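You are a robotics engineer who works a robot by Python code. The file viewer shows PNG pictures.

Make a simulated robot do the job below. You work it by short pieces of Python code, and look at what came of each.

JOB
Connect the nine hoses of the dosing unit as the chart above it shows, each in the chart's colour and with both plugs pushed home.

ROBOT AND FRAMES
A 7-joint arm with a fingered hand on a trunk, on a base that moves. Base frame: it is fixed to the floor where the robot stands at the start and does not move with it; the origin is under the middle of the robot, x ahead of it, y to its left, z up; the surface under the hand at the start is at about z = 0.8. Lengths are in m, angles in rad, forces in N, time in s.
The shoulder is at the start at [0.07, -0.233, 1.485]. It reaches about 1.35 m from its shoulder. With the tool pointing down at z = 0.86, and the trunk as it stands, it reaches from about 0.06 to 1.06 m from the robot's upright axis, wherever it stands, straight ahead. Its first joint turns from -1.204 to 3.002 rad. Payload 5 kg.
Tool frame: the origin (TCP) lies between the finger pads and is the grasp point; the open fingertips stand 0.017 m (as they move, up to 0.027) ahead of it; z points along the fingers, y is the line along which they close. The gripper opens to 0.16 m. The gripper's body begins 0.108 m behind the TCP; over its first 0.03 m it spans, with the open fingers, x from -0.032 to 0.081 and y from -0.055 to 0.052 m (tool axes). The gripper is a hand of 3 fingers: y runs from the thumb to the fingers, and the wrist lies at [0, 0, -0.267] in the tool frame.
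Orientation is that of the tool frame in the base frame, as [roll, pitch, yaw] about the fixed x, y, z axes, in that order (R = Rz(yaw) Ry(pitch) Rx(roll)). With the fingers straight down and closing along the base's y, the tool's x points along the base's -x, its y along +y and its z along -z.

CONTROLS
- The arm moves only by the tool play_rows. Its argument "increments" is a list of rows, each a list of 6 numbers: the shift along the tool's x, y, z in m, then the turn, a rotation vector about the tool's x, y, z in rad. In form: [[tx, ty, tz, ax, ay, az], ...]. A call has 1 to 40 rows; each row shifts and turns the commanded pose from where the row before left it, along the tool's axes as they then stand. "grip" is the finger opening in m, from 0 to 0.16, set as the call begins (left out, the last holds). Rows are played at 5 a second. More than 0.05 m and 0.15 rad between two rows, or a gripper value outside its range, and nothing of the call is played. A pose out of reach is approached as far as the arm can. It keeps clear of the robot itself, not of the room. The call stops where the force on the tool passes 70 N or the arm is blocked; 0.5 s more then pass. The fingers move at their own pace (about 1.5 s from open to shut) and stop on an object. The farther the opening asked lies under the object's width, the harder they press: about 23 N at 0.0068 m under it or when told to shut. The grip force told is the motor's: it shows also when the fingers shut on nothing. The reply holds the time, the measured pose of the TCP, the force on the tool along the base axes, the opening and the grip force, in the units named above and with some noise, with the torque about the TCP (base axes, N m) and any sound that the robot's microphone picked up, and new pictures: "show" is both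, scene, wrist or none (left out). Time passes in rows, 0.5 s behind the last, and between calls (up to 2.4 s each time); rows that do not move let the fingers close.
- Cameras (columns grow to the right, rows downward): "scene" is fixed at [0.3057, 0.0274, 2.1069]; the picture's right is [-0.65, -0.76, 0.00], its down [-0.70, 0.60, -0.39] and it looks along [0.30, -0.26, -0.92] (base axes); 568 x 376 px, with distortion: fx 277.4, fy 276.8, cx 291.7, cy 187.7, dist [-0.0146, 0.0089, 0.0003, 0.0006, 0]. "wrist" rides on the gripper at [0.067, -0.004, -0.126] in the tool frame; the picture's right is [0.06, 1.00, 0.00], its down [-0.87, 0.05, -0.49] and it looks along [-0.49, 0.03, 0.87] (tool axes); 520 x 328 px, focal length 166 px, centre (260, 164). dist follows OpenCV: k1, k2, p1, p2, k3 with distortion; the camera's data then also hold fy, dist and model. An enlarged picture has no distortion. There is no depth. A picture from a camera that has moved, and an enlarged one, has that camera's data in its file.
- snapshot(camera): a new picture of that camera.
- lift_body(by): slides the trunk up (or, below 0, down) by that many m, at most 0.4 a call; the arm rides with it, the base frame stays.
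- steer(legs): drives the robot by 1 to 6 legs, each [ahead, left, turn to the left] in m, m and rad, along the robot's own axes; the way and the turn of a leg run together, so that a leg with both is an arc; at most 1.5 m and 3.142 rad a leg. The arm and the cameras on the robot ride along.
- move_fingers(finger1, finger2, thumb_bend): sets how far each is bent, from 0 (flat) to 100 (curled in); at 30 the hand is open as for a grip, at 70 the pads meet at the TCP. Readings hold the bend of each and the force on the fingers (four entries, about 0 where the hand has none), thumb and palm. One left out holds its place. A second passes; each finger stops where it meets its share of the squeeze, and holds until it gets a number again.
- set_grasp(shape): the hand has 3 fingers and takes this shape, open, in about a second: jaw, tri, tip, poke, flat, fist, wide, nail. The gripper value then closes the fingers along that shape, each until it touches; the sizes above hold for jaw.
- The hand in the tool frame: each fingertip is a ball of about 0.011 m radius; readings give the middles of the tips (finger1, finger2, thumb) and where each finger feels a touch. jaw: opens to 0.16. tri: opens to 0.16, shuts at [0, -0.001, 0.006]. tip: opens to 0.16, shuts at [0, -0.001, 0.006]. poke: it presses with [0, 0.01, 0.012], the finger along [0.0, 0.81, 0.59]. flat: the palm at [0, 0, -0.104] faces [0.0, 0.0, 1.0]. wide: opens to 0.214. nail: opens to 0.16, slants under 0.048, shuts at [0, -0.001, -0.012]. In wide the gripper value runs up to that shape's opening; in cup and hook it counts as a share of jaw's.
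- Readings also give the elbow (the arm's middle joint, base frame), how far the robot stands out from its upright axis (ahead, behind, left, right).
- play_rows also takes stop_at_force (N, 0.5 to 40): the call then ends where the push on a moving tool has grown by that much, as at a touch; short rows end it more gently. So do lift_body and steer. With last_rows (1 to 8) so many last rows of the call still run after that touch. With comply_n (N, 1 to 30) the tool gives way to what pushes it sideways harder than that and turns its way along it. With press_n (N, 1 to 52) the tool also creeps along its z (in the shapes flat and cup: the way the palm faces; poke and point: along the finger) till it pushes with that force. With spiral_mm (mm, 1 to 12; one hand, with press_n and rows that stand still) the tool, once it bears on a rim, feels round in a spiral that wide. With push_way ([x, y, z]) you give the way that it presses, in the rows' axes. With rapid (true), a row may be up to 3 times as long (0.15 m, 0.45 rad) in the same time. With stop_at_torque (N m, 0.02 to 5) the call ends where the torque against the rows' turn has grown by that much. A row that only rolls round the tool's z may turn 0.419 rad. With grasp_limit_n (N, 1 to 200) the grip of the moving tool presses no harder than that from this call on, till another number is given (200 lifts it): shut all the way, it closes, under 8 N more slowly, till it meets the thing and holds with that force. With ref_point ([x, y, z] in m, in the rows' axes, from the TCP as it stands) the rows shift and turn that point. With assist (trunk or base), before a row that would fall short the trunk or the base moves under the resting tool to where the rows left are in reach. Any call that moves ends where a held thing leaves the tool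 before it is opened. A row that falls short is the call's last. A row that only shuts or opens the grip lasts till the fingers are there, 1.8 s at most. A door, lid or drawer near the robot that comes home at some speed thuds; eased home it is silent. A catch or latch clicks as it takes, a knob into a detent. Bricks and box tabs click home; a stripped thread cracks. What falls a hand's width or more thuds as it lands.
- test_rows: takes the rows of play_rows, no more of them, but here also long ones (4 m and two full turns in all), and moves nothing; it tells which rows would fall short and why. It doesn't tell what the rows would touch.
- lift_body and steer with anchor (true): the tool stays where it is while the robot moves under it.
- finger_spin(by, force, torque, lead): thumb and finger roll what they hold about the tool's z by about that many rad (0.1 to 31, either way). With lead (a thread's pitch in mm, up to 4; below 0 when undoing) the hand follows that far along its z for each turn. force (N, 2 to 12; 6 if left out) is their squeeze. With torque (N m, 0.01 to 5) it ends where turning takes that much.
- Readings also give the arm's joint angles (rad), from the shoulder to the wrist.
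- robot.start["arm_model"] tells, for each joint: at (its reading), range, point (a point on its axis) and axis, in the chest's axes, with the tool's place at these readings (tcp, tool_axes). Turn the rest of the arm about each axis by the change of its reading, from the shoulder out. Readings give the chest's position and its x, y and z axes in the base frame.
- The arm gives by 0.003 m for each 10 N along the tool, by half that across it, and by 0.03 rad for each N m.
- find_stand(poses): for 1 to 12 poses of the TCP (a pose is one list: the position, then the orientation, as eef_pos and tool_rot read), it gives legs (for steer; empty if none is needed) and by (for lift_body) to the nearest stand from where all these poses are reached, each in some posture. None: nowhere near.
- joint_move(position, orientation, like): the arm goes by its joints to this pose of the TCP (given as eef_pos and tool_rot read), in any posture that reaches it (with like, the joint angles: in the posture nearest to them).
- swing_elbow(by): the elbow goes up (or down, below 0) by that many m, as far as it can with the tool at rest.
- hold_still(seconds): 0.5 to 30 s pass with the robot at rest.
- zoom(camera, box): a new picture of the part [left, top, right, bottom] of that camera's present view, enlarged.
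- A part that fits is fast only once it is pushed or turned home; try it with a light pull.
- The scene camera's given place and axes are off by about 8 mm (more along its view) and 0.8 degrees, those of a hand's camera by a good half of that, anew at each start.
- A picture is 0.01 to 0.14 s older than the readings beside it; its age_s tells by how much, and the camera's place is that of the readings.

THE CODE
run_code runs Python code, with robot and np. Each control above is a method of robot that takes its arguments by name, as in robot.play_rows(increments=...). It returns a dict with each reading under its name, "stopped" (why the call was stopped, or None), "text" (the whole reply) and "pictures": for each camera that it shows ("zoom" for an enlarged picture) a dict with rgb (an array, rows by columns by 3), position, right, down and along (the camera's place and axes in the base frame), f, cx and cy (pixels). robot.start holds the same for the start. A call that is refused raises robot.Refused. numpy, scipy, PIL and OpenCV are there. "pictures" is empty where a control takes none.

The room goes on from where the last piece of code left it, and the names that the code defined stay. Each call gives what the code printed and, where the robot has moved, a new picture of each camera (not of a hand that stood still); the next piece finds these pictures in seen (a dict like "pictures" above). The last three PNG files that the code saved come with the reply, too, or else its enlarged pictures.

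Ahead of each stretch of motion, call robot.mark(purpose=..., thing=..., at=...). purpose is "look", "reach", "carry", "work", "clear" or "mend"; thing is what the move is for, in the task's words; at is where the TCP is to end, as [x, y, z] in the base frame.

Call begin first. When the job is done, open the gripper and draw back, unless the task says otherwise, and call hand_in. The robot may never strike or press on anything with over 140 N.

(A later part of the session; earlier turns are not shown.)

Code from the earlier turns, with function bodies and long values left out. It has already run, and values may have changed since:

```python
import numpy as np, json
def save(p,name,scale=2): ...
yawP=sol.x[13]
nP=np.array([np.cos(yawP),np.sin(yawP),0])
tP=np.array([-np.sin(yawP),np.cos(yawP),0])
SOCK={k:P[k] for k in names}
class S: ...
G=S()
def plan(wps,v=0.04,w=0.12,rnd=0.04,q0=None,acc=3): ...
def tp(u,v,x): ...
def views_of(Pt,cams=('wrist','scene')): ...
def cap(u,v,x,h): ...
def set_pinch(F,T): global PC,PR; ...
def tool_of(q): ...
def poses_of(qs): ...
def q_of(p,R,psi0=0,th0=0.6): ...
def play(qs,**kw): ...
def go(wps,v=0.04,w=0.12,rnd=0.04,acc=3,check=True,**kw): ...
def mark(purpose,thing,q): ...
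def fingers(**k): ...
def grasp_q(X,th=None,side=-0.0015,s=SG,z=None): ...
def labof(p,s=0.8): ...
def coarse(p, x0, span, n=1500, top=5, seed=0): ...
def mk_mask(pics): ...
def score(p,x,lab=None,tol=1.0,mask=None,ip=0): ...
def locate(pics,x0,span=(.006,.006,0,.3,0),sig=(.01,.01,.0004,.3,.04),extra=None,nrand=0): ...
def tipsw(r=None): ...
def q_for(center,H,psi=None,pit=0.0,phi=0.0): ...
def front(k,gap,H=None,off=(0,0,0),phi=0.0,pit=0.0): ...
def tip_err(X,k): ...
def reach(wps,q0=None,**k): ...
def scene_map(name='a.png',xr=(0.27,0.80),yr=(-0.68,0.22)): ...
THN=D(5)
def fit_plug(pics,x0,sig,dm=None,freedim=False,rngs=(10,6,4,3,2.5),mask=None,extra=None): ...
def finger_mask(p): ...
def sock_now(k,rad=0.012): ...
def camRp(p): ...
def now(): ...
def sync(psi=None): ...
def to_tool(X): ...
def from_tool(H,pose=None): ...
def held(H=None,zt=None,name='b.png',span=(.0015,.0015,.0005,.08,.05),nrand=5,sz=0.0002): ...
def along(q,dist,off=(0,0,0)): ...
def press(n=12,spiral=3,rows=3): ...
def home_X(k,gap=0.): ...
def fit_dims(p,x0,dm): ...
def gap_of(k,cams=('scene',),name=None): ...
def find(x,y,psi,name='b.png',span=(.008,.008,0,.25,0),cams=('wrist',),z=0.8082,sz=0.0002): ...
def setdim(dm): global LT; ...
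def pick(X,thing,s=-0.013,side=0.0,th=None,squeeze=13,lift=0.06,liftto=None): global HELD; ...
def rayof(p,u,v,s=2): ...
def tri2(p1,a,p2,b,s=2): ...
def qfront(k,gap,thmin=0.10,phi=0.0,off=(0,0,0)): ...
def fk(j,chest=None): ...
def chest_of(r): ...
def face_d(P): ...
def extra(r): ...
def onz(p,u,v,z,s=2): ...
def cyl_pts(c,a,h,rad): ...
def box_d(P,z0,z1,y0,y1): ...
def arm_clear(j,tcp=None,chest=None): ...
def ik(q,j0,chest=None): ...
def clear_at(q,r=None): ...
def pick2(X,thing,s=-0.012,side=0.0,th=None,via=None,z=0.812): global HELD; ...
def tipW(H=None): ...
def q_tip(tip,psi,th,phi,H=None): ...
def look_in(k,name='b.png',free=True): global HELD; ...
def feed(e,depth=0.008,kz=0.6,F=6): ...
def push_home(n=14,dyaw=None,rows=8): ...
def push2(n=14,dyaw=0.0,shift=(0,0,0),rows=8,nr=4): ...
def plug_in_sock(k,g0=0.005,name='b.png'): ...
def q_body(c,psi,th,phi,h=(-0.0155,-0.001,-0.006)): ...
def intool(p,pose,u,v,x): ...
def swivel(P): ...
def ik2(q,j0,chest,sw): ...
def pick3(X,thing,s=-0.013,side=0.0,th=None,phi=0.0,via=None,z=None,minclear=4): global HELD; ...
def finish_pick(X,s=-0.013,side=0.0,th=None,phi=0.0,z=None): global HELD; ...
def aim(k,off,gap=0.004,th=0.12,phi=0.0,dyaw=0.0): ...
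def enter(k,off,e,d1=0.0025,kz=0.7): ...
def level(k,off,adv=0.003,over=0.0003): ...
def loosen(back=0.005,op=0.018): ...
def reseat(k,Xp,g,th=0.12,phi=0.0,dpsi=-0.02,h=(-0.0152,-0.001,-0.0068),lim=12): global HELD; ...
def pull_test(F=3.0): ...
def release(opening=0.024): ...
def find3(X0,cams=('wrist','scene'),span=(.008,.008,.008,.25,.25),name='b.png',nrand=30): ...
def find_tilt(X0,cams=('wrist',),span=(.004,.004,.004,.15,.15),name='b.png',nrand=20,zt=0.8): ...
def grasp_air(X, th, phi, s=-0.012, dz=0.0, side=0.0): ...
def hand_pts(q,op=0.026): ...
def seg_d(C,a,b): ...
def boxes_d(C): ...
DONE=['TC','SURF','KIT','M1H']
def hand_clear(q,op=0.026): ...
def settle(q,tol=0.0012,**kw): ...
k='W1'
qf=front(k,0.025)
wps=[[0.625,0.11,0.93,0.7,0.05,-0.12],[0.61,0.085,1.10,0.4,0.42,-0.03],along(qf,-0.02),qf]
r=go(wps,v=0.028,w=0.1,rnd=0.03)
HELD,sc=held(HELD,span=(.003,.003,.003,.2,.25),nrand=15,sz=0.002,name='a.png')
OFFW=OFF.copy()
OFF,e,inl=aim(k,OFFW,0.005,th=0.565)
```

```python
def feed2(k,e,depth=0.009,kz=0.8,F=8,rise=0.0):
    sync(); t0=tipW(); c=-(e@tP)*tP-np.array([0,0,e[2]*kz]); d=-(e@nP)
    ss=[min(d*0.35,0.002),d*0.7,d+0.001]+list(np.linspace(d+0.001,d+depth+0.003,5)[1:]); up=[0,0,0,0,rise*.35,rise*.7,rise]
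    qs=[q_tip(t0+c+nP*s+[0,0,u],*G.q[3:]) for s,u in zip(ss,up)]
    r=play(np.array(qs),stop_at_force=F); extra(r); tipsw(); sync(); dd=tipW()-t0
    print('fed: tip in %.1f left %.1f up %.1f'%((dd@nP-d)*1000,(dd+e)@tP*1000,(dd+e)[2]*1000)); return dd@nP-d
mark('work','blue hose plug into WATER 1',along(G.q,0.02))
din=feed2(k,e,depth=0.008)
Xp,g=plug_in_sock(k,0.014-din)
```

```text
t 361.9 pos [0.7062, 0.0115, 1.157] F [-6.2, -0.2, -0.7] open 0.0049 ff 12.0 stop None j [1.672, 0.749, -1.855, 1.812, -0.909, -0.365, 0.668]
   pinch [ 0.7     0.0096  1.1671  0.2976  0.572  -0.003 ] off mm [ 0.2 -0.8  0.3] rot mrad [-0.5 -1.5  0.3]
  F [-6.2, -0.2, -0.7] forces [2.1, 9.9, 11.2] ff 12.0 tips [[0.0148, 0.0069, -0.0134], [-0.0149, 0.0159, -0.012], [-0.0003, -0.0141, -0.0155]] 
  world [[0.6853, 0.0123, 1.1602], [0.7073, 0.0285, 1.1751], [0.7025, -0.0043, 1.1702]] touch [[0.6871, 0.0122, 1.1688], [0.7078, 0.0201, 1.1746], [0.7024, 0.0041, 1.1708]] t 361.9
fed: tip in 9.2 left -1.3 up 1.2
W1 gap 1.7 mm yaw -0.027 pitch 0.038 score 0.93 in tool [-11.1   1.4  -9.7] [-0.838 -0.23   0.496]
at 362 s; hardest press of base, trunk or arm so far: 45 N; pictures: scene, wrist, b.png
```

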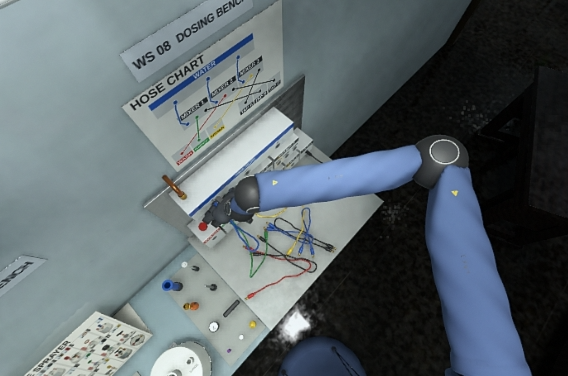

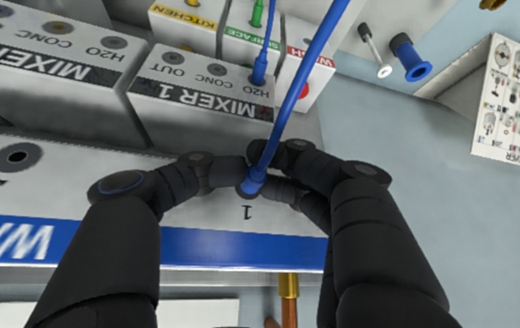

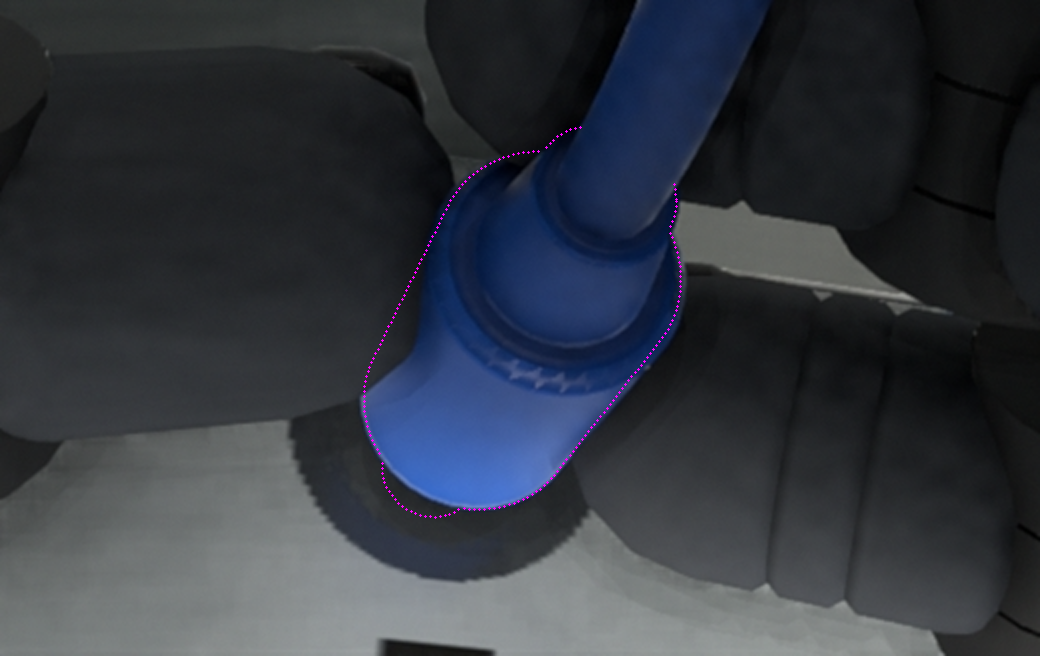

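```python
loosen(0.003,op=0.022)
c=home_X(k,0.005)[:3]; q=q_body(c,yawP-0.02,0.13,0,(-0.0165,-0.001,-0.0112)); print(q.round(4),hand_clear(q,0.022))
r=go([q],v=0.004,w=0.09,acc=2,check=False); extra(r); tipsw()
OFF=sock_now(k)[0]-SOCK[k]
Xp,g=plug_in_sock(k,0.005)
```

```text
[ 0.6987  0.0085  1.1675  0.2985  0.5706 -0.0023]
[0.6881 0.0127 1.1711 0.0752 0.13   0.    ] {'unit': 7.1, 'table': 357.7, 'rods': 258.8, 'plug M1H': 126.5}
t 365.3 pos [0.6912, 0.0146, 1.1588] F [0.1, 0.0, 0.0] open 0.0232 ff 0.0 stop None j [1.754, 0.534, -1.904, 1.532, -1.262, 0.059, 0.923]
   pinch [ 0.6897  0.0145  1.1707  0.0703  0.124  -0.0026] off mm [ 1.6  1.8 -0.4] rot mrad [-3.   5.8 -5. ]
  F [0.1, 0.0, 0.0] forces [0.0, 0.1, 0.1] ff 0.0 tips [[0.0143, 0.0217, -0.0131], [-0.0157, 0.0216, -0.011], [0.0004, -0.023, -0.0145]] 
  world [[0.6739, 0.0352, 1.17], [0.7039, 0.0372, 1.1716], [0.6906, -0.0085, 1.1732]] touch [] t 365.3
socket seen: left -1.1 up 0.6  r 12.1 inl 0.78
W1 gap 5.5 mm yaw -0.014 pitch 0.036 score 0.90 in tool [-15.9  -1.5  -9.8] [-0.996  0.011  0.087]
at 365 s; hardest press of base, trunk or arm so far: 45 N; pictures: scene, wrist, b.png
```

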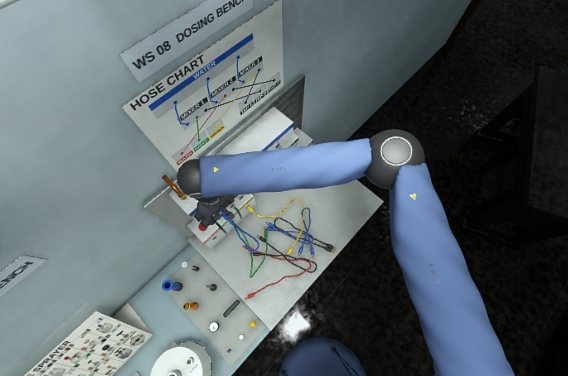

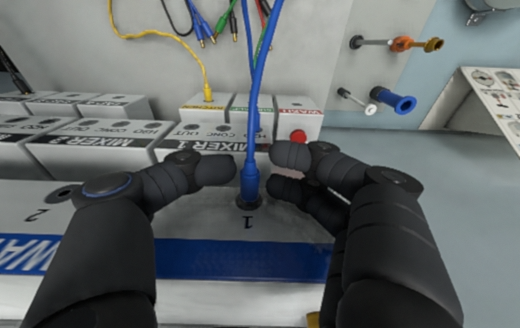

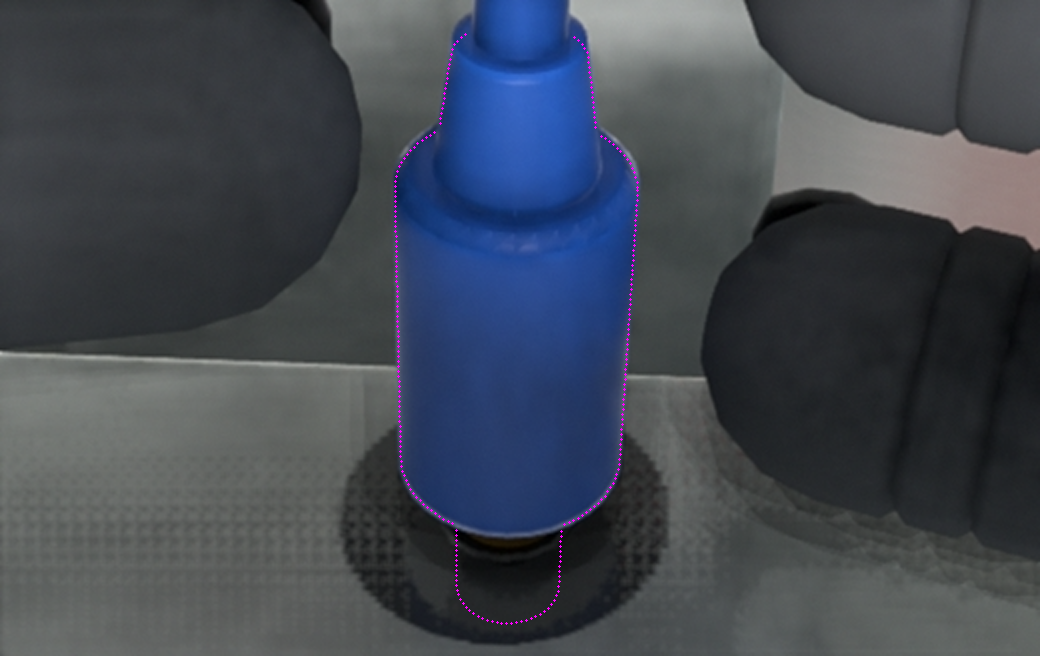

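```python
def pull_test(F=3.0):
    sync(); p0=G.p.copy(); R=G.R; f0=-np.array(G.last['wrist_force'])@nP; d=(f0+F)/2.35*0.001; v=R.T@(-nP*d/4)
    r=robot.play_rows(increments=[[*map(float,v),0,0,0]]*4+[[0]*6]*2); G.last=r; extra(r); sync()
    Fm=np.array(r.get('mean force',r['wrist_force'])); print('pull: hand moved %.1f mm, pull %.1f N'%((p0-G.p)@nP*1000,Fm@nP),Fm); return r
def clamp_press(k,Xp,h=(-0.016,-0.001,-0.0112),n=22,rows=9):
    global HELD
    sync(); HELD=to_tool(Xp); c=Xp[:3].copy(); c[2]=0.5*(c[2]+SOCK[k][2]); d=(G.R.T@(c-G.p))-np.array(h); d*=np.abs(d)>0.0009; print('adjust',(d*1000).round(1))
    r=robot.play_rows(increments=[[*map(float,d),0,0,0]]+[[0]*6]*6,grip=0.0,grasp_limit_n=20); G.last=r; tipsw(); extra(r)
    r=push2(n,rows=rows); snap='snap' in r['text']
    Xq,g=plug_in_sock(k,0.001); return snap,g
snap,g=clamp_press(k,Xp)
if snap: pull_test(); DONE.append(k)
```

```text
adjust [ 0.  -0.   1.5]
  F [-1.3, -0.5, 0.1] forces [1.8, 8.9, 15.3] ff 16.4 tips [[0.0145, 0.0091, -0.0122], [-0.0152, 0.0145, -0.01], [0.0001, -0.0182, -0.0123]] 
  world [[0.6743, 0.0226, 1.1679], [0.7036, 0.0301, 1.1694], [0.6904, -0.0036, 1.1698]] touch [[0.6801, 0.0149, 1.1688], [0.7036, 0.0216, 1.1713], [0.6921, 0.0042, 1.1711]] t 367.2
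press went in 6.4 left -0.2 up -1.2 | stop: None [-14.04, -1.81, 1.12] [0.07, -0.29, 0.03] [ 0.695  0.014  1.17   0.071  0.13  -0.003]
   >> ['heard: snap']
  F [-22.1, -5.0, 2.0] forces [5.7, 11.7, 24.1] ff 20.1 tips [[0.0149, 0.0081, -0.0132], [-0.0152, 0.0145, -0.01], [0.0003, -0.018, -0.0139]] 
  world [[0.6818, 0.0218, 1.1686], [0.7115, 0.0303, 1.1692], [0.698, -0.0032, 1.1712]] touch [[0.6871, 0.0156, 1.1694], [0.712, 0.0219, 1.171], [0.7007, 0.0058, 1.1699]] t 369.3
W1 gap 0.3 mm yaw -0.007 pitch 0.057 score 0.91 in tool [-14.1  -1.9 -12.3] [-0.997  0.017  0.073]
pull: hand moved 1.8 mm, pull 7.7 N [ 7.9  -1.79  0.23]
at 371 s; hardest press of base, trunk or arm so far: 45 N; pictures: scene, wrist, b.png
```

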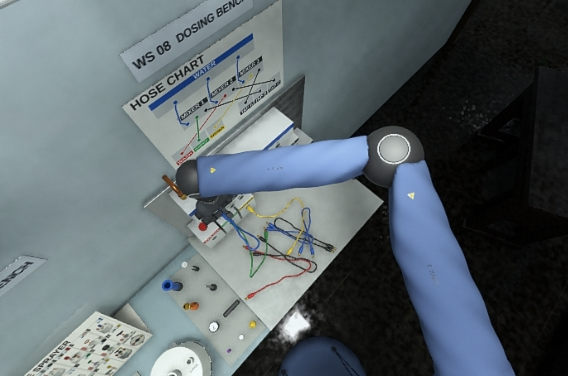

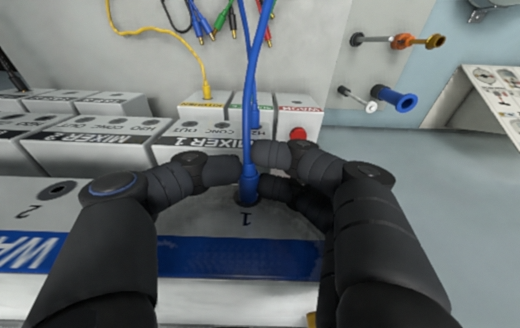

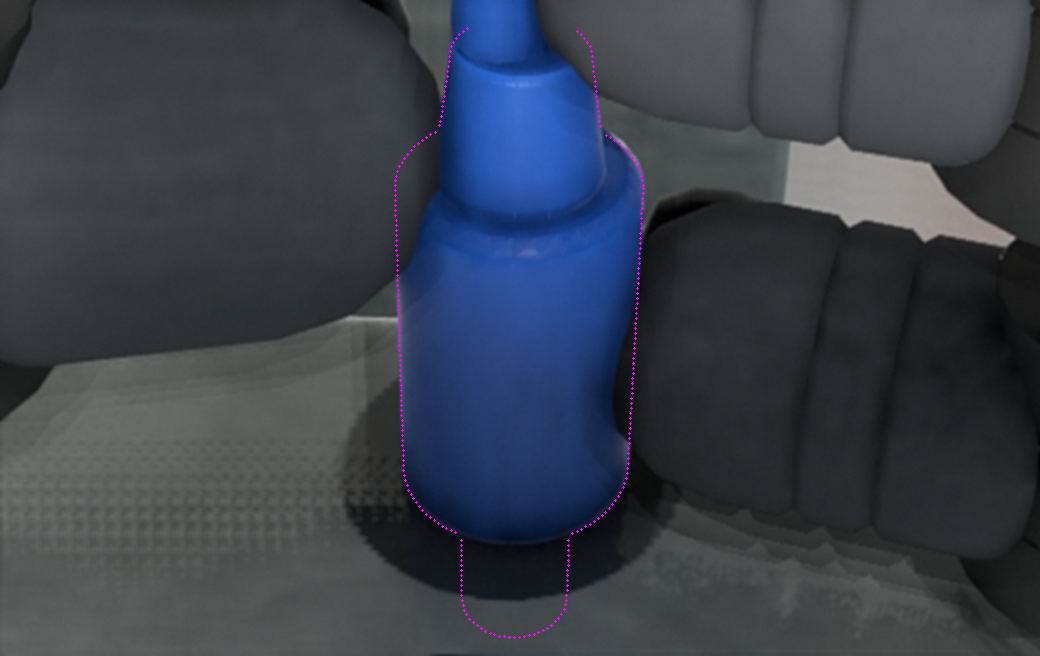

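```python
def pull_test(F=3.0):
    sync(); p0=G.p.copy(); R=G.R; f0=-np.array(G.last['wrist_force'])@nP; d=(f0+F)/2.7*0.001; v=R.T@(-nP*d/4)
    r=robot.play_rows(increments=[[*map(float,v),0,0,0]]*4+[[0]*6]*2); G.last=r; extra(r); sync()
    Fm=np.array(r.get('mean force',r['wrist_force'])); print('pull: hand moved %.1f mm, pull %.1f N'%((p0-G.p)@nP*1000,Fm@nP),Fm); return r
mark('clear','blue hose plug',along(G.q,-0.04,off=[0,0,0.05]))
release(0.026); q0=G.q.copy()
qh=np.array([0.428,0.115,0.875,1.4,THN,0])
wps=[along(q0,-0.012,off=[0,0,0.03]),along(q0,-0.06,off=[0,0.05,0.05]),[0.50,0.14,1.12,0.8,THN,0]]
r=go(wps,v=0.04,rnd=0.03); extra(r)
mark('reach','red hose plug',qh-[0,0,0.06,0,0,0])
r=go([[0.44,0.125,0.97,1.25,THN,0],qh],v=0.04,rnd=0.03); extra(r); G.last=robot.play_rows(increments=[[0]*6])
scene_map('a.png')
X,s=find(0.43,0.138,1.4)
save(robot.snapshot(camera='wrist')['pictures']['wrist'],'c.png')
```

```text
t 375.7 pos [0.4988, 0.1395, 1.1037] F [0.0, 0.4, -0.5] open 0.0268 ff 0.1 stop None j [1.773, 0.473, -2.002, 1.951, -1.124, -0.019, 0.642]
   pinch [ 0.498   0.1388  1.1156  0.8011  0.092  -0.0056] off mm [-1.9 -1.3 -4.3] rot mrad [-0.5 -7.3  1.1]
t 378.0 pos [0.4262, 0.1145, 0.8586] F [0.9, 0.4, -0.4] open 0.0268 ff 0.0 stop None j [1.478, 0.457, -2.187, 1.85, -0.86, -0.253, -0.093]
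   pinch [ 0.426   0.1134  0.8705  1.4041  0.092  -0.0056] off mm [-2.  -1.5 -4.4] rot mrad [ 3.7 -6.3  4.1]
plug [0.4305 0.1371 0.8082 1.3918 0.0428] score 0.87
at 378 s; hardest press of base, trunk or arm so far: 45 N; pictures: scene, wrist, a.png, b.png, c.png
```

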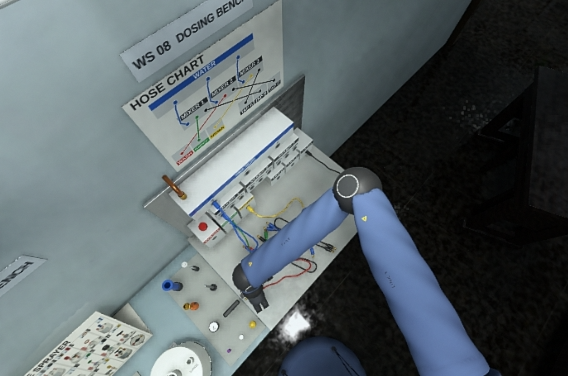

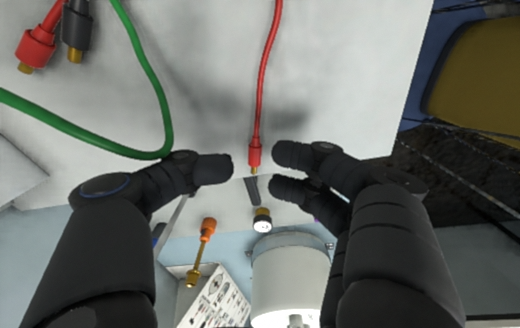

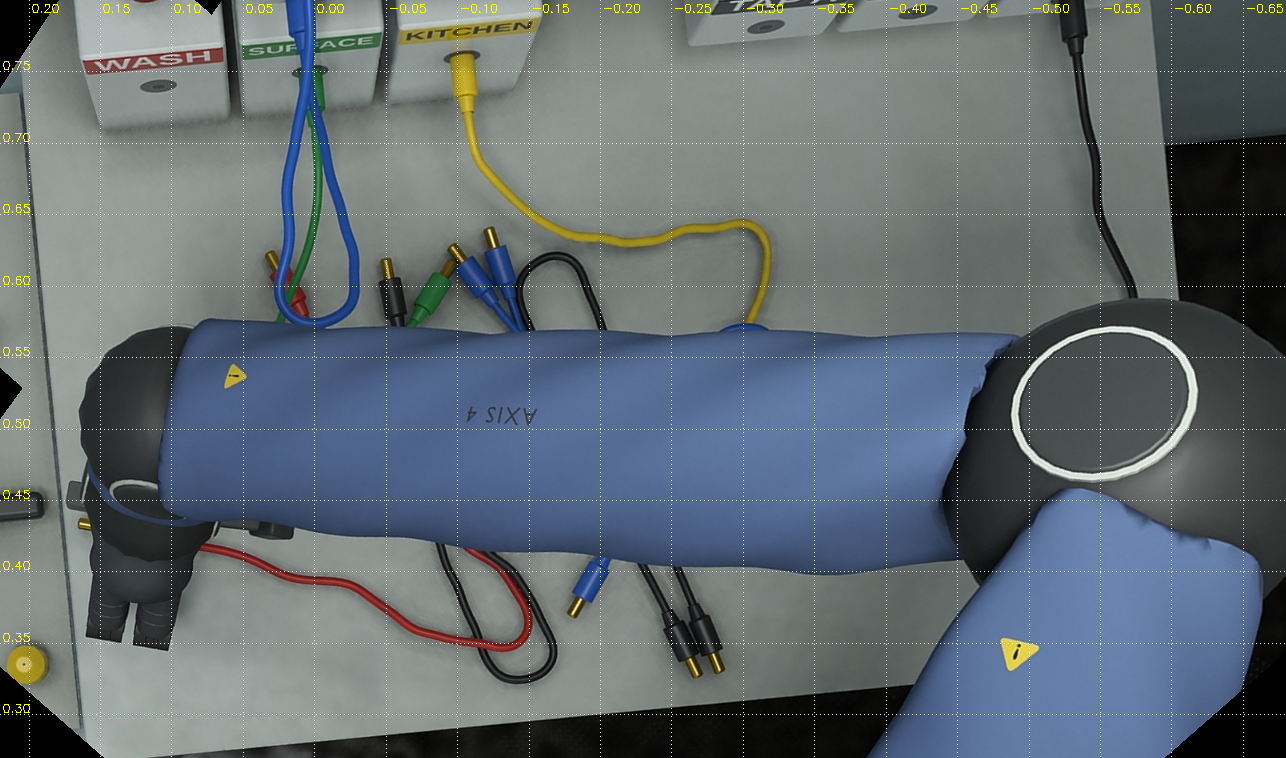

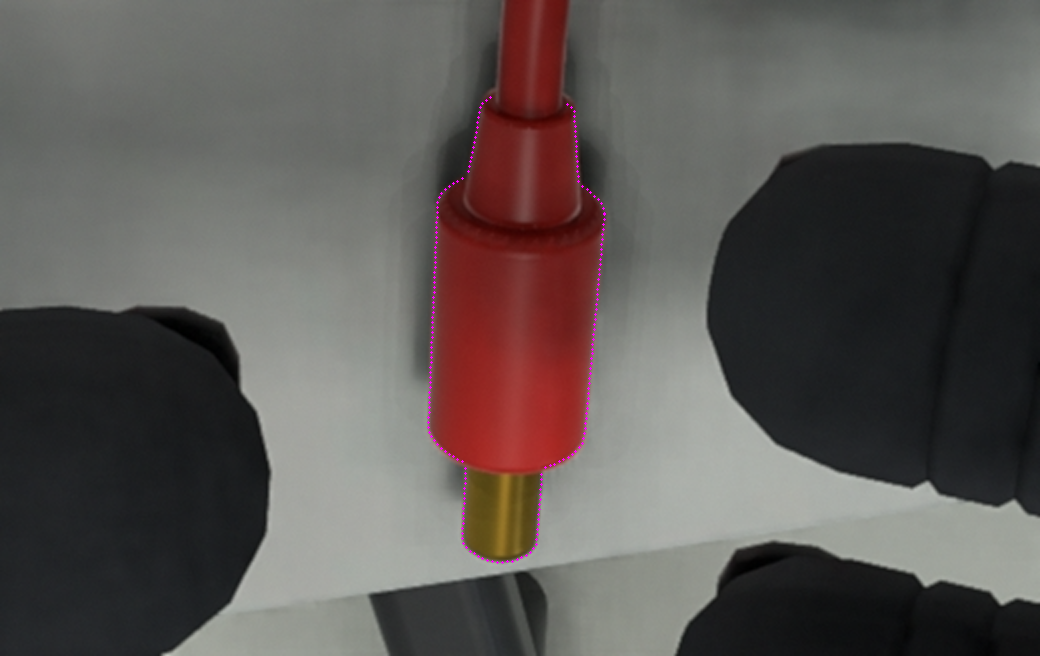

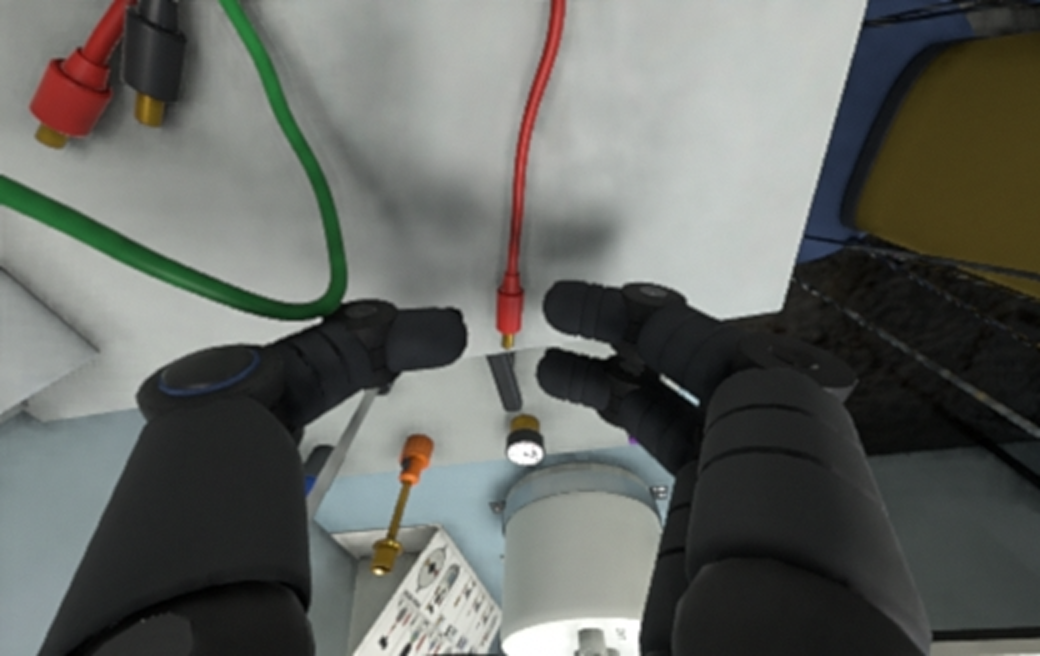

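```python
def pick4(X,thing,s=-0.012,side=0.0,th=None,phi=0.0,via=None,z=None,dpsi=-0.04):
    global HELD
    z=(0.812+abs(phi)*0.018+X[2]-0.8082) if z is None else z
    gq=grasp_q(X,th=THN if th is None else th,side=side,s=s,z=z); gq[5]=phi; gq[3]+=dpsi; sync(); gq[3]+=2*np.pi*np.round((G.q[3]-gq[3])/(2*np.pi))
    c={**clear_at(gq),**hand_clear(gq)}; c.pop('table'); print({k:float(v) for k,v in c.items()})
    if min(c.values())<4: print('TOO CLOSE'); return
    mark('reach',thing,gq)
    r=go(([] if via is None else via)+[gq+[0,0,0.028,0,0,0],gq+[0,0,0.016,0,0,0]],v=0.02,w=0.1,rnd=0.012,acc=2); extra(r); sync()
    r=go([gq+[0,0,0.006,0,0,0],gq+[0,0,-0.005,0,0,0]],v=0.005,acc=1,rnd=0.002,stop_at_force=3.0,check=False); extra(r)
    h=to_tool(X)[0]; print('before closing',(h*1000).round(1)); dx=float(h[0]-s) if abs(h[0]-s)>0.0012 else 0.0
    r=robot.play_rows(increments=[[dx,0,0,0,0,0]],grip=0.0,grasp_limit_n=5,press_n=3); G.last=r; tipsw(); extra(r)
    HELD=to_tool(X); H,sc=held(HELD,span=(.003,.003,.001,.25,.05),nrand=10,sz=0.001); HELD=H; sync()
    return H,sc
pick4(X,'red hose plug')
```

```text
{'j5': 198.3, 'fore': 216.2, 'l56': 225.1, 'j6': 247.7, 'l7': 260.1, 'unit': 204.2, 'rods': 131.2, 'plug SURF': 203.8}
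t 379.6 pos [0.4302, 0.1285, 0.8155] F [0.1, -0.2, -0.6] open 0.0268 ff 0.1 stop None j [1.408, 0.419, -2.182, 1.765, -0.841, -0.262, -0.079]
   pinch [0.43   0.1275 0.8275 1.3551 0.084  0.0056] off mm [ 1.6  2.2 -0.5] rot mrad [-2.   6.1  3.3]
t 381.2 pos [0.4255, 0.1269, 0.8023] F [0.0, -0.1, 0.2] open 0.027 ff 0.0 stop stopped in row 5: the force on the tool changed by as much as was asked; the commanded pose now lies on the row's line, as far along as the tool got j [1.384, 0.421, -2.183, 1.756, -0.824, -0.29, -0.086]
   pinch [ 0.4252  0.1258  0.8143  1.3462  0.091  -0.0046] off mm [0. 0. 0.] rot mrad [0. 0. 0.]
before closing [-12.4  -1.7  -5.5]
  F [0.7, 0.4, 2.6] forces [2.5, 2.1, 5.5] ff 5.3 tips [[0.0158, 0.0094, -0.0116], [-0.0151, 0.0151, -0.0125], [0.0008, -0.0192, -0.0132]] 
  world [[0.4133, 0.1124, 0.8097], [0.4145, 0.1436, 0.8134], [0.4444, 0.1205, 0.8128]] touch [[0.4194, 0.114, 0.805], [0.4223, 0.1426, 0.8102], [0.4359, 0.1245, 0.8098]] t 383.1
held [0.4313 0.138  0.8089 1.439  0.0272] score 0.81 in tool mm [-13.7  -1.1  -6.1] [-0.994  0.092  0.059]
at 383 s; hardest press of base, trunk or arm so far: 45 N; pictures: scene, wrist, b.png
```

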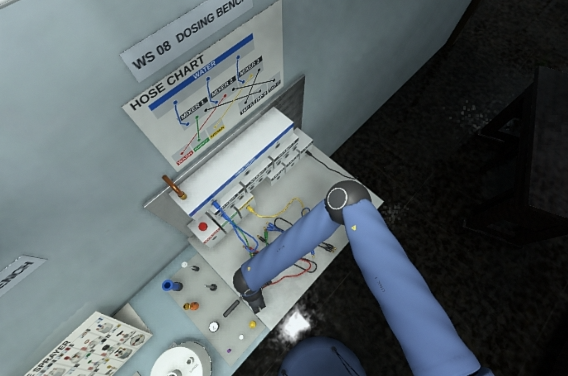

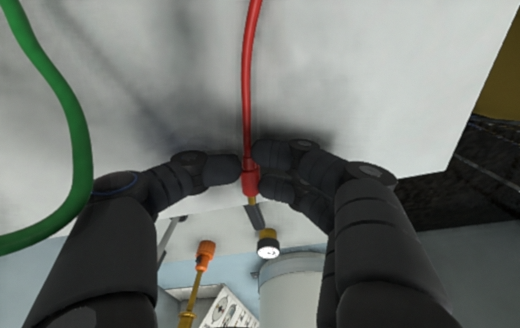

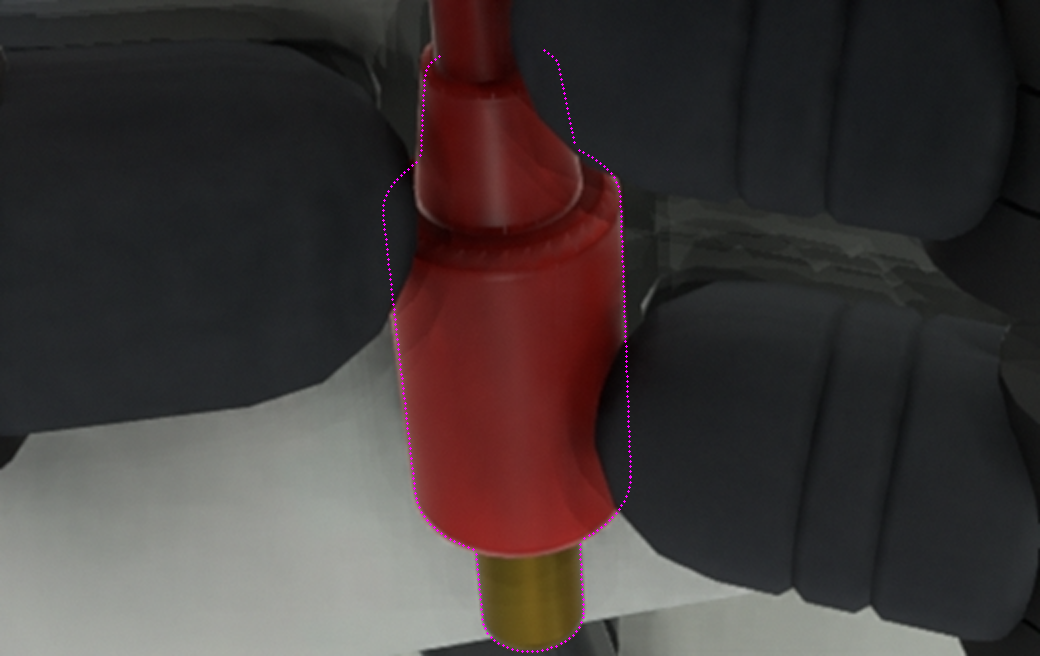

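```python
k='WASH'; sync(); PHI=-0.25
qf=qfront(k,0.02,thmin=0.1,phi=PHI); print(qf.round(3),hand_clear(along(qf,0.034),0.012),clear_at(along(qf,0.034)))
mark('carry','red hose plug to WASH',along(qf,0.02))
r=go([G.q+[0,0,0.012,0,0,0]],v=0.005,acc=2,grip=0.0,grasp_limit_n=13); tipsw()
wps=[[0.46,0.145,0.838,1.35,THN,0],[0.585,0.145,0.845,1.2,THN,0],[0.615,0.115,0.875,0.35,0.1,-0.18],qf]
qs=plan(wps,v=0.028,w=0.12,rnd=0.03); print([(min(hand_clear(a,0.012).values()),float(min(clear_at(a).values()))) for a in qs])
```

```text
[ 0.653  0.102  0.889 -0.004  0.101 -0.25 ] {'unit': -4.0, 'table': 71.4, 'rods': 45.8, 'plug SURF': 49.9} {'j5': np.float64(12.4), 'fore': np.float64(18.8), 'l56': np.float64(22.5), 'j6': np.float64(28.5), 'l7': np.float64(31.5)}
t 384.4 pos [0.4251, 0.128, 0.8112] F [0.1, -0.9, -0.4] open 0.0059 ff 8.9 stop None j [1.395, 0.426, -2.176, 1.772, -0.836, -0.29, -0.077]
   pinch [ 0.4248  0.1269  0.8232  1.3462  0.091  -0.0046] off mm [-2.2  2.5 -2.4] rot mrad [ 3.8 -0.5 -0.5]
  F [0.1, -0.9, -0.4] forces [2.6, 3.9, 8.1] ff 8.9 tips [[0.0146, 0.0087, -0.012], [-0.0147, 0.0149, -0.0117], [-0.0008, -0.0179, -0.0129]] 
  world [[0.4131, 0.1147, 0.8218], [0.4135, 0.1446, 0.8241], [0.4424, 0.1237, 0.8242]] touch [[0.4209, 0.1168, 0.8192], [0.4214, 0.1433, 0.8201], [0.4337, 0.1263, 0.8208]] t 384.4
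[(15.4, 193.7), (20.8, 180.3), (25.6, 158.2), (27.5, 135.1), (29.1, 111.8), (30.6, 88.4), (34.0, 73.7), (37.7, 70.3), (38.2, 69.4), (34.4, 69.3), (33.1, 69.1), (34.7, 67.8), (39.8, 66.0), (46.3, 64.1), (50.3, 60.9), (46.3, 49.7), (35.5, 41.3), (30.0, 36.9)]
at 384 s; hardest press of base, trunk or arm so far: 45 N; pictures: scene, wrist
```

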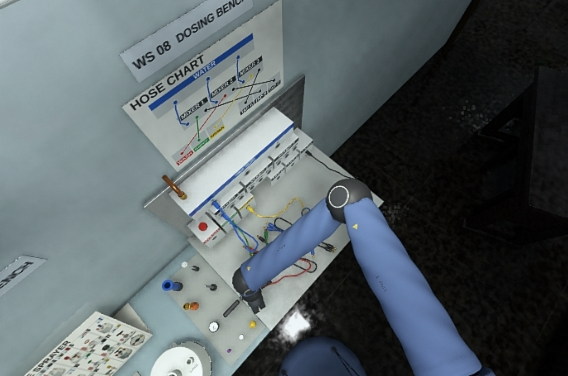

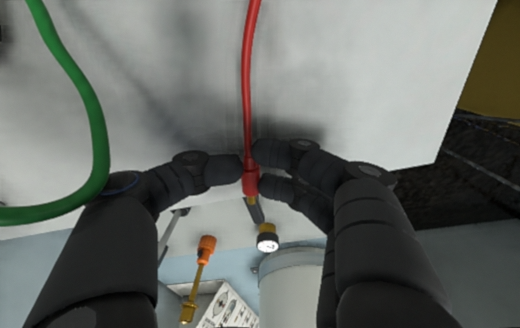

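```python
wps[0][1]=0.138; wps[1][1]=0.142
r=go(wps,v=0.026,w=0.12,rnd=0.03); tipsw(); extra(r); G.last=robot.play_rows(increments=[[0]*6])
OFF,e,inl=look_in(k)
scene_map('a.png')
save(robot.snapshot(camera='wrist')['pictures']['wrist'],'c.png')
```

```text
t 388.5 pos [0.6538, 0.1007, 0.8745] F [0.1, -0.3, -0.1] open 0.0043 ff 9.3 stop None j [1.379, 0.23, -1.93, 1.239, -1.295, -0.269, 1.045]
   pinch [ 0.6526  0.1037  0.8861 -0.0039  0.0991 -0.2494] off mm [-0.3  1.4 -2.7] rot mrad [ 0.6  1.5 -0.1]
  F [0.1, -0.3, -0.1] forces [3.3, 4.8, 9.7] ff 9.3 tips [[0.0146, 0.0087, -0.012], [-0.0147, 0.0149, -0.0117], [-0.0001, -0.0168, -0.0129]] 
  world [[0.6381, 0.1118, 0.8825], [0.6673, 0.1183, 0.8835], [0.6526, 0.0876, 0.8911]] touch [[0.6427, 0.1046, 0.8807], [0.6681, 0.1097, 0.8821], [0.6545, 0.0941, 0.8861]] t 388.5
held [0.6647 0.1026 0.882  0.0761 0.0387] score 0.96 in tool mm [-13.   -0.7  -5.9] [-0.997  0.065  0.045]
tip rel socket mm: in -22.2 left 2.3 up -2.1 | yaw -0.019 pitch 0.039
socket seen: left 0.3 up 0.3  r 12.1 inl 1.00
  tip rel SEEN socket: in -22.2 left 2.0 up -2.4
at 389 s; hardest press of base, trunk or arm so far: 45 N; pictures: scene, wrist, b.png, a.png, c.png
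```

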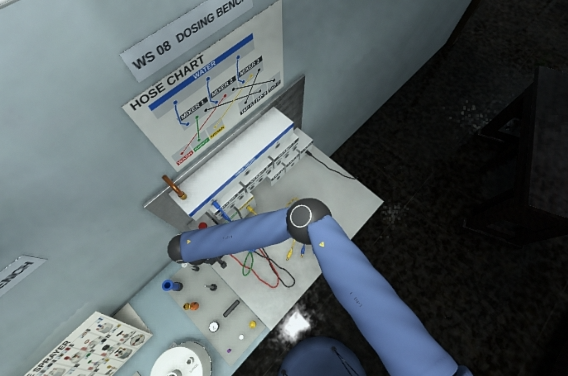

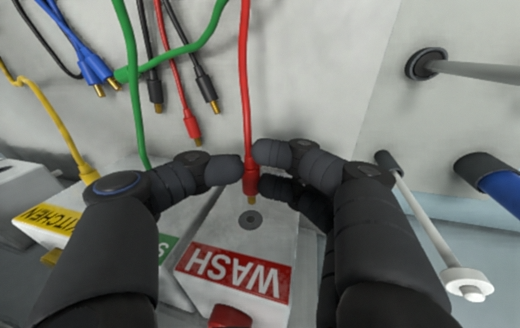

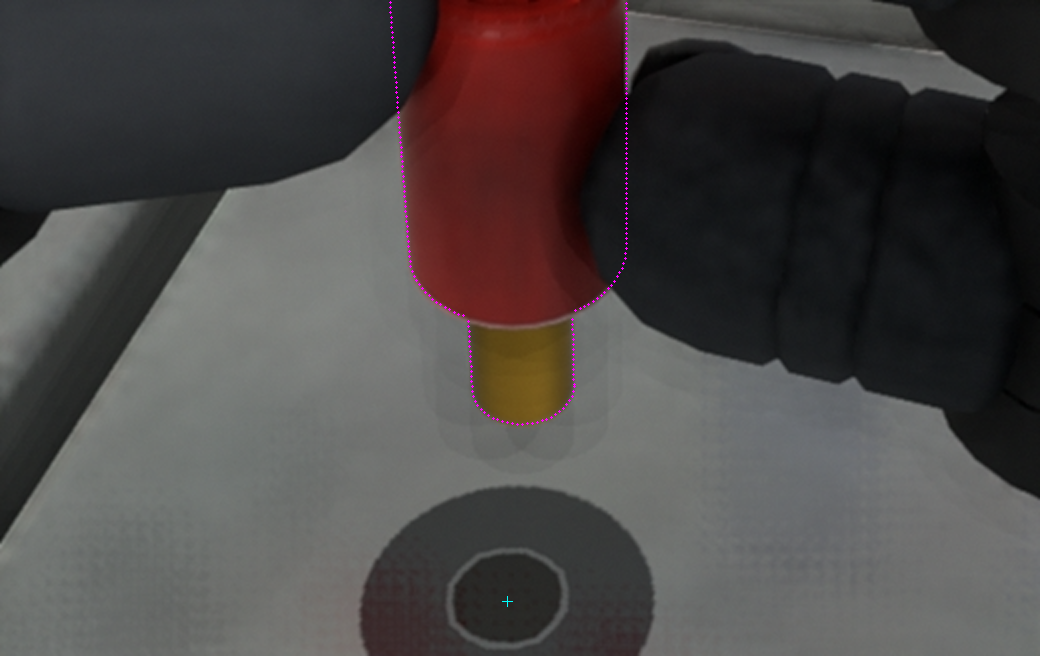

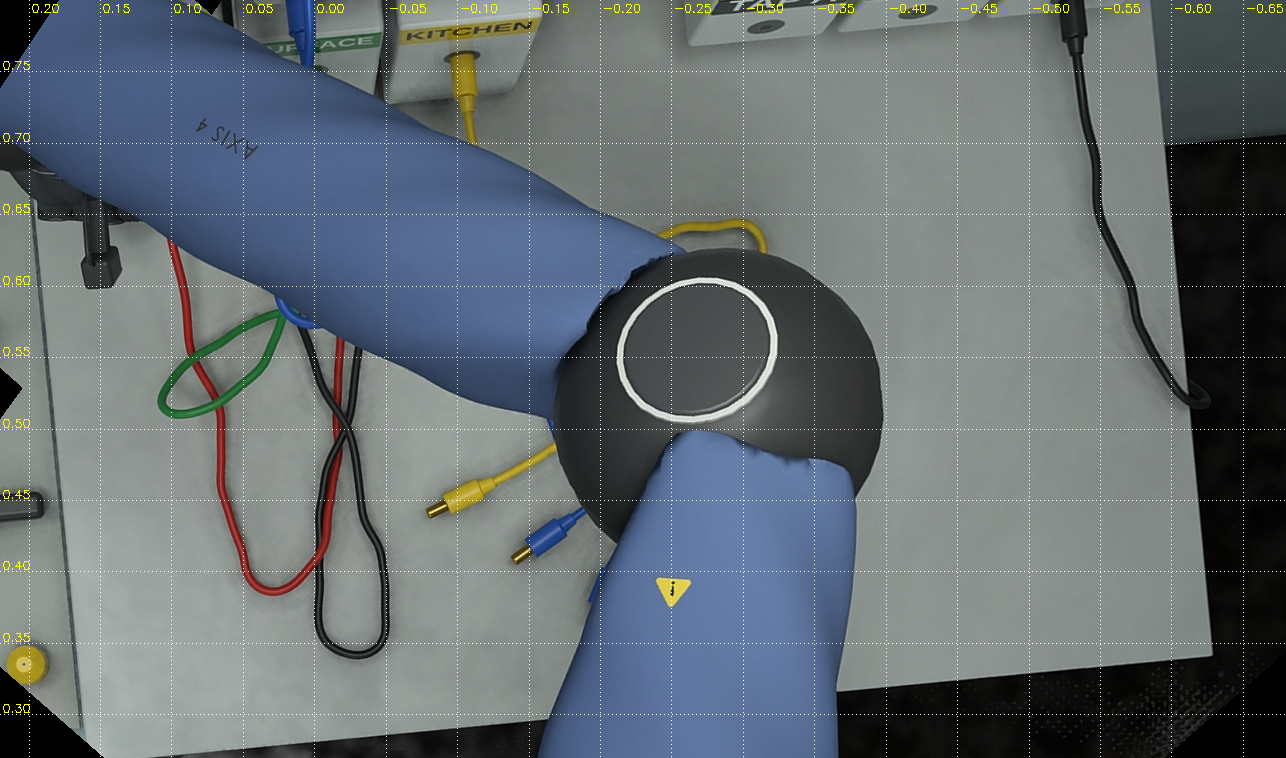

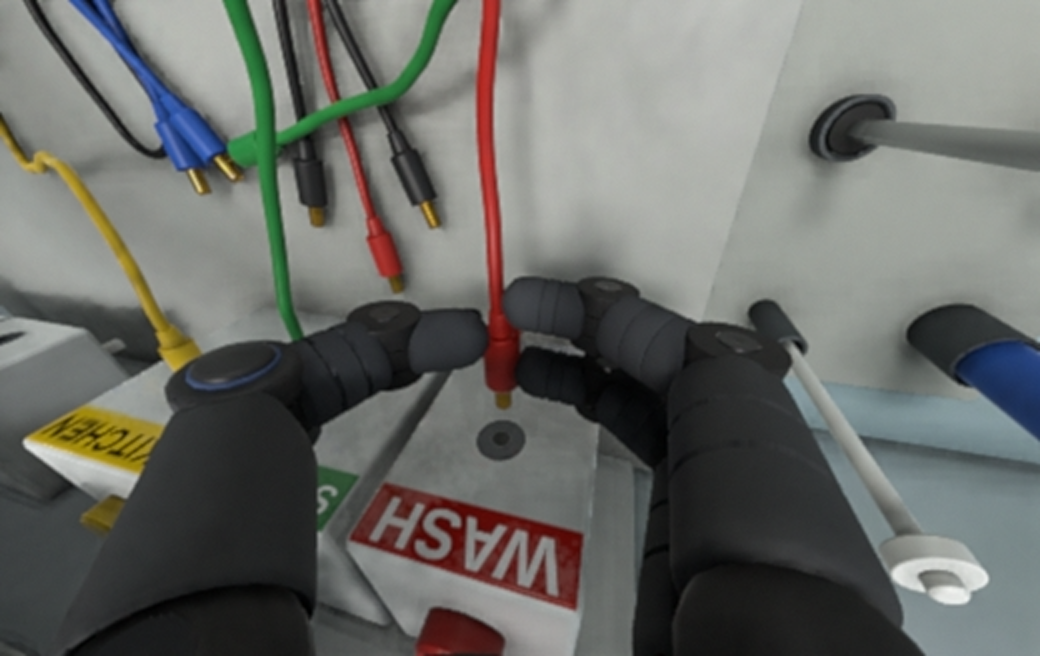

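```python
OFF,e,inl=aim(k,OFF,0.005,th=0.08,phi=PHI); print(hand_clear(along(G.q,0.02),0.012))
```

```text
aim [ 0.6686  0.1034  0.8897  0.023   0.08   -0.25  ] plug pitch 0.018 {'j5': np.float64(7.5), 'fore': np.float64(15.4), 'l56': np.float64(18.6), 'j6': np.float64(23.7), 'l7': np.float64(26.8)}
t 389.8 pos [0.6695, 0.1002, 0.8771] F [-1.1, 0.9, -0.6] open 0.0043 ff 9.3 stop None j [1.395, 0.213, -1.944, 1.185, -1.285, -0.218, 0.984]
   pinch [ 0.6685  0.1031  0.8887  0.021   0.0814 -0.2428] off mm [-0.1 -0.2 -1. ] rot mrad [ 7.2 -1.2 -1.7]
held [0.6819 0.1025 0.8855 0.1008 0.0379] score 0.96 in tool mm [-12.9  -0.7  -5.7] [-0.998  0.065  0.019]
tip rel socket mm: in -5.1 left 1.3 up 1.4 | yaw 0.006 pitch 0.038
socket seen: left 1.0 up 1.0  r 12.1 inl 0.92
  tip rel SEEN socket: in -5.1 left 0.3 up 0.4
{'unit': -4.8, 'table': 73.5, 'rods': 45.7, 'plug SURF': 50.2}
at 390 s; hardest press of base, trunk or arm so far: 45 N; pictures: scene, wrist, b.png
```

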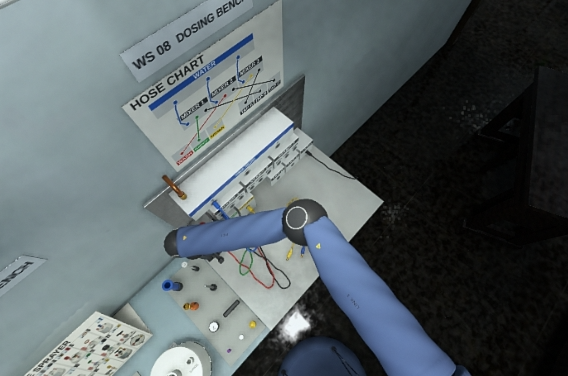

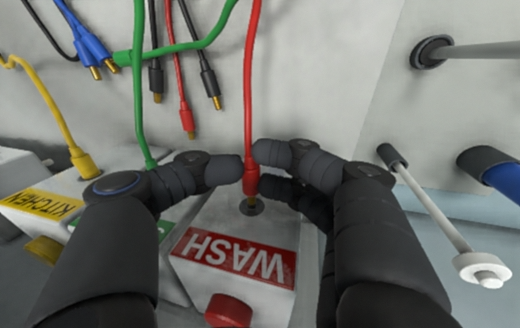

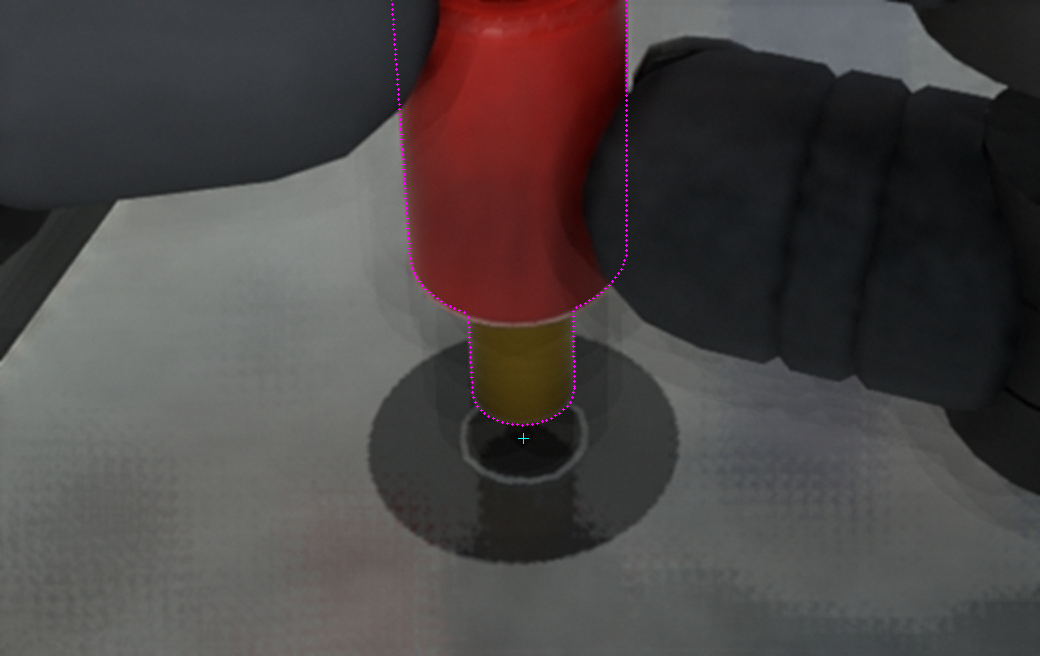

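```python
def feed3(k,e,depth=0.009,kz=0.8,F=8,rise=0.0,dth=0.0,dphi=0.0):
    sync(); t0=tipW(); c=-(e@tP)*tP-np.array([0,0,e[2]*kz]); d=-(e@nP)
    ss=[min(d*0.35,0.002),d*0.7,d+0.001]+list(np.linspace(d+0.001,d+depth+0.003,5)[1:]); up=[0,0,0,0,rise*.35,rise*.7,rise]
    qs=[q_tip(t0+c+nP*s+[0,0,u],G.q[3],G.q[4]+dth*(i+1)/7,G.q[5]+dphi*(i+1)/7) for i,(s,u) in enumerate(zip(ss,up))]
    r=play(np.array(qs),stop_at_force=F); extra(r); tipsw(); sync(); dd=tipW()-t0
    print('fed: tip in %.1f left %.1f up %.1f'%((dd@nP-d)*1000,(dd+e)@tP*1000,(dd+e)[2]*1000)); return dd@nP-d
mark('work','red hose plug into WASH',along(G.q,0.019))
din=feed3(k,e,depth=0.008,rise=0.0012,dth=0.02,dphi=-0.04)
Xp,g=plug_in_sock(k,0.014-din); print(clear_at(along(G.q,g+0.002)))
```

```text
t 392.2 pos [0.683, 0.1001, 0.8769] F [-5.6, 0.2, 0.9] open 0.0045 ff 13.4 stop None j [1.395, 0.175, -1.963, 1.129, -1.295, -0.232, 0.972]
   pinch [ 0.6818  0.1035  0.8884  0.0217  0.098  -0.2873] off mm [-2.7 -1.9 -2.2] rot mrad [-0.4 -3.6 -1.5]
  F [-5.6, 0.2, 0.9] forces [4.0, 7.4, 12.6] ff 13.4 tips [[0.0146, 0.0087, -0.012], [-0.0147, 0.0149, -0.0117], [-0.0001, -0.0168, -0.0129]] 
  world [[0.6671, 0.1111, 0.8845], [0.6961, 0.1184, 0.8852], [0.6821, 0.0876, 0.894]] touch [[0.6712, 0.1039, 0.8825], [0.6972, 0.1097, 0.8846], [0.6841, 0.094, 0.8878]] t 392.2
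fed: tip in 8.2 left -1.5 up 0.5
WASH gap 4.8 mm yaw 0.021 pitch 0.035 score 0.90 in tool [-13.9  -0.5  -5.4] [-0.996  0.08   0.039]
{'j5': np.float64(16.5), 'fore': np.float64(22.2), 'l56': np.float64(27.7), 'j6': np.float64(32.3), 'l7': np.float64(35.9)}
at 392 s; hardest press of base, trunk or arm so far: 45 N; pictures: scene, wrist, b.png
```

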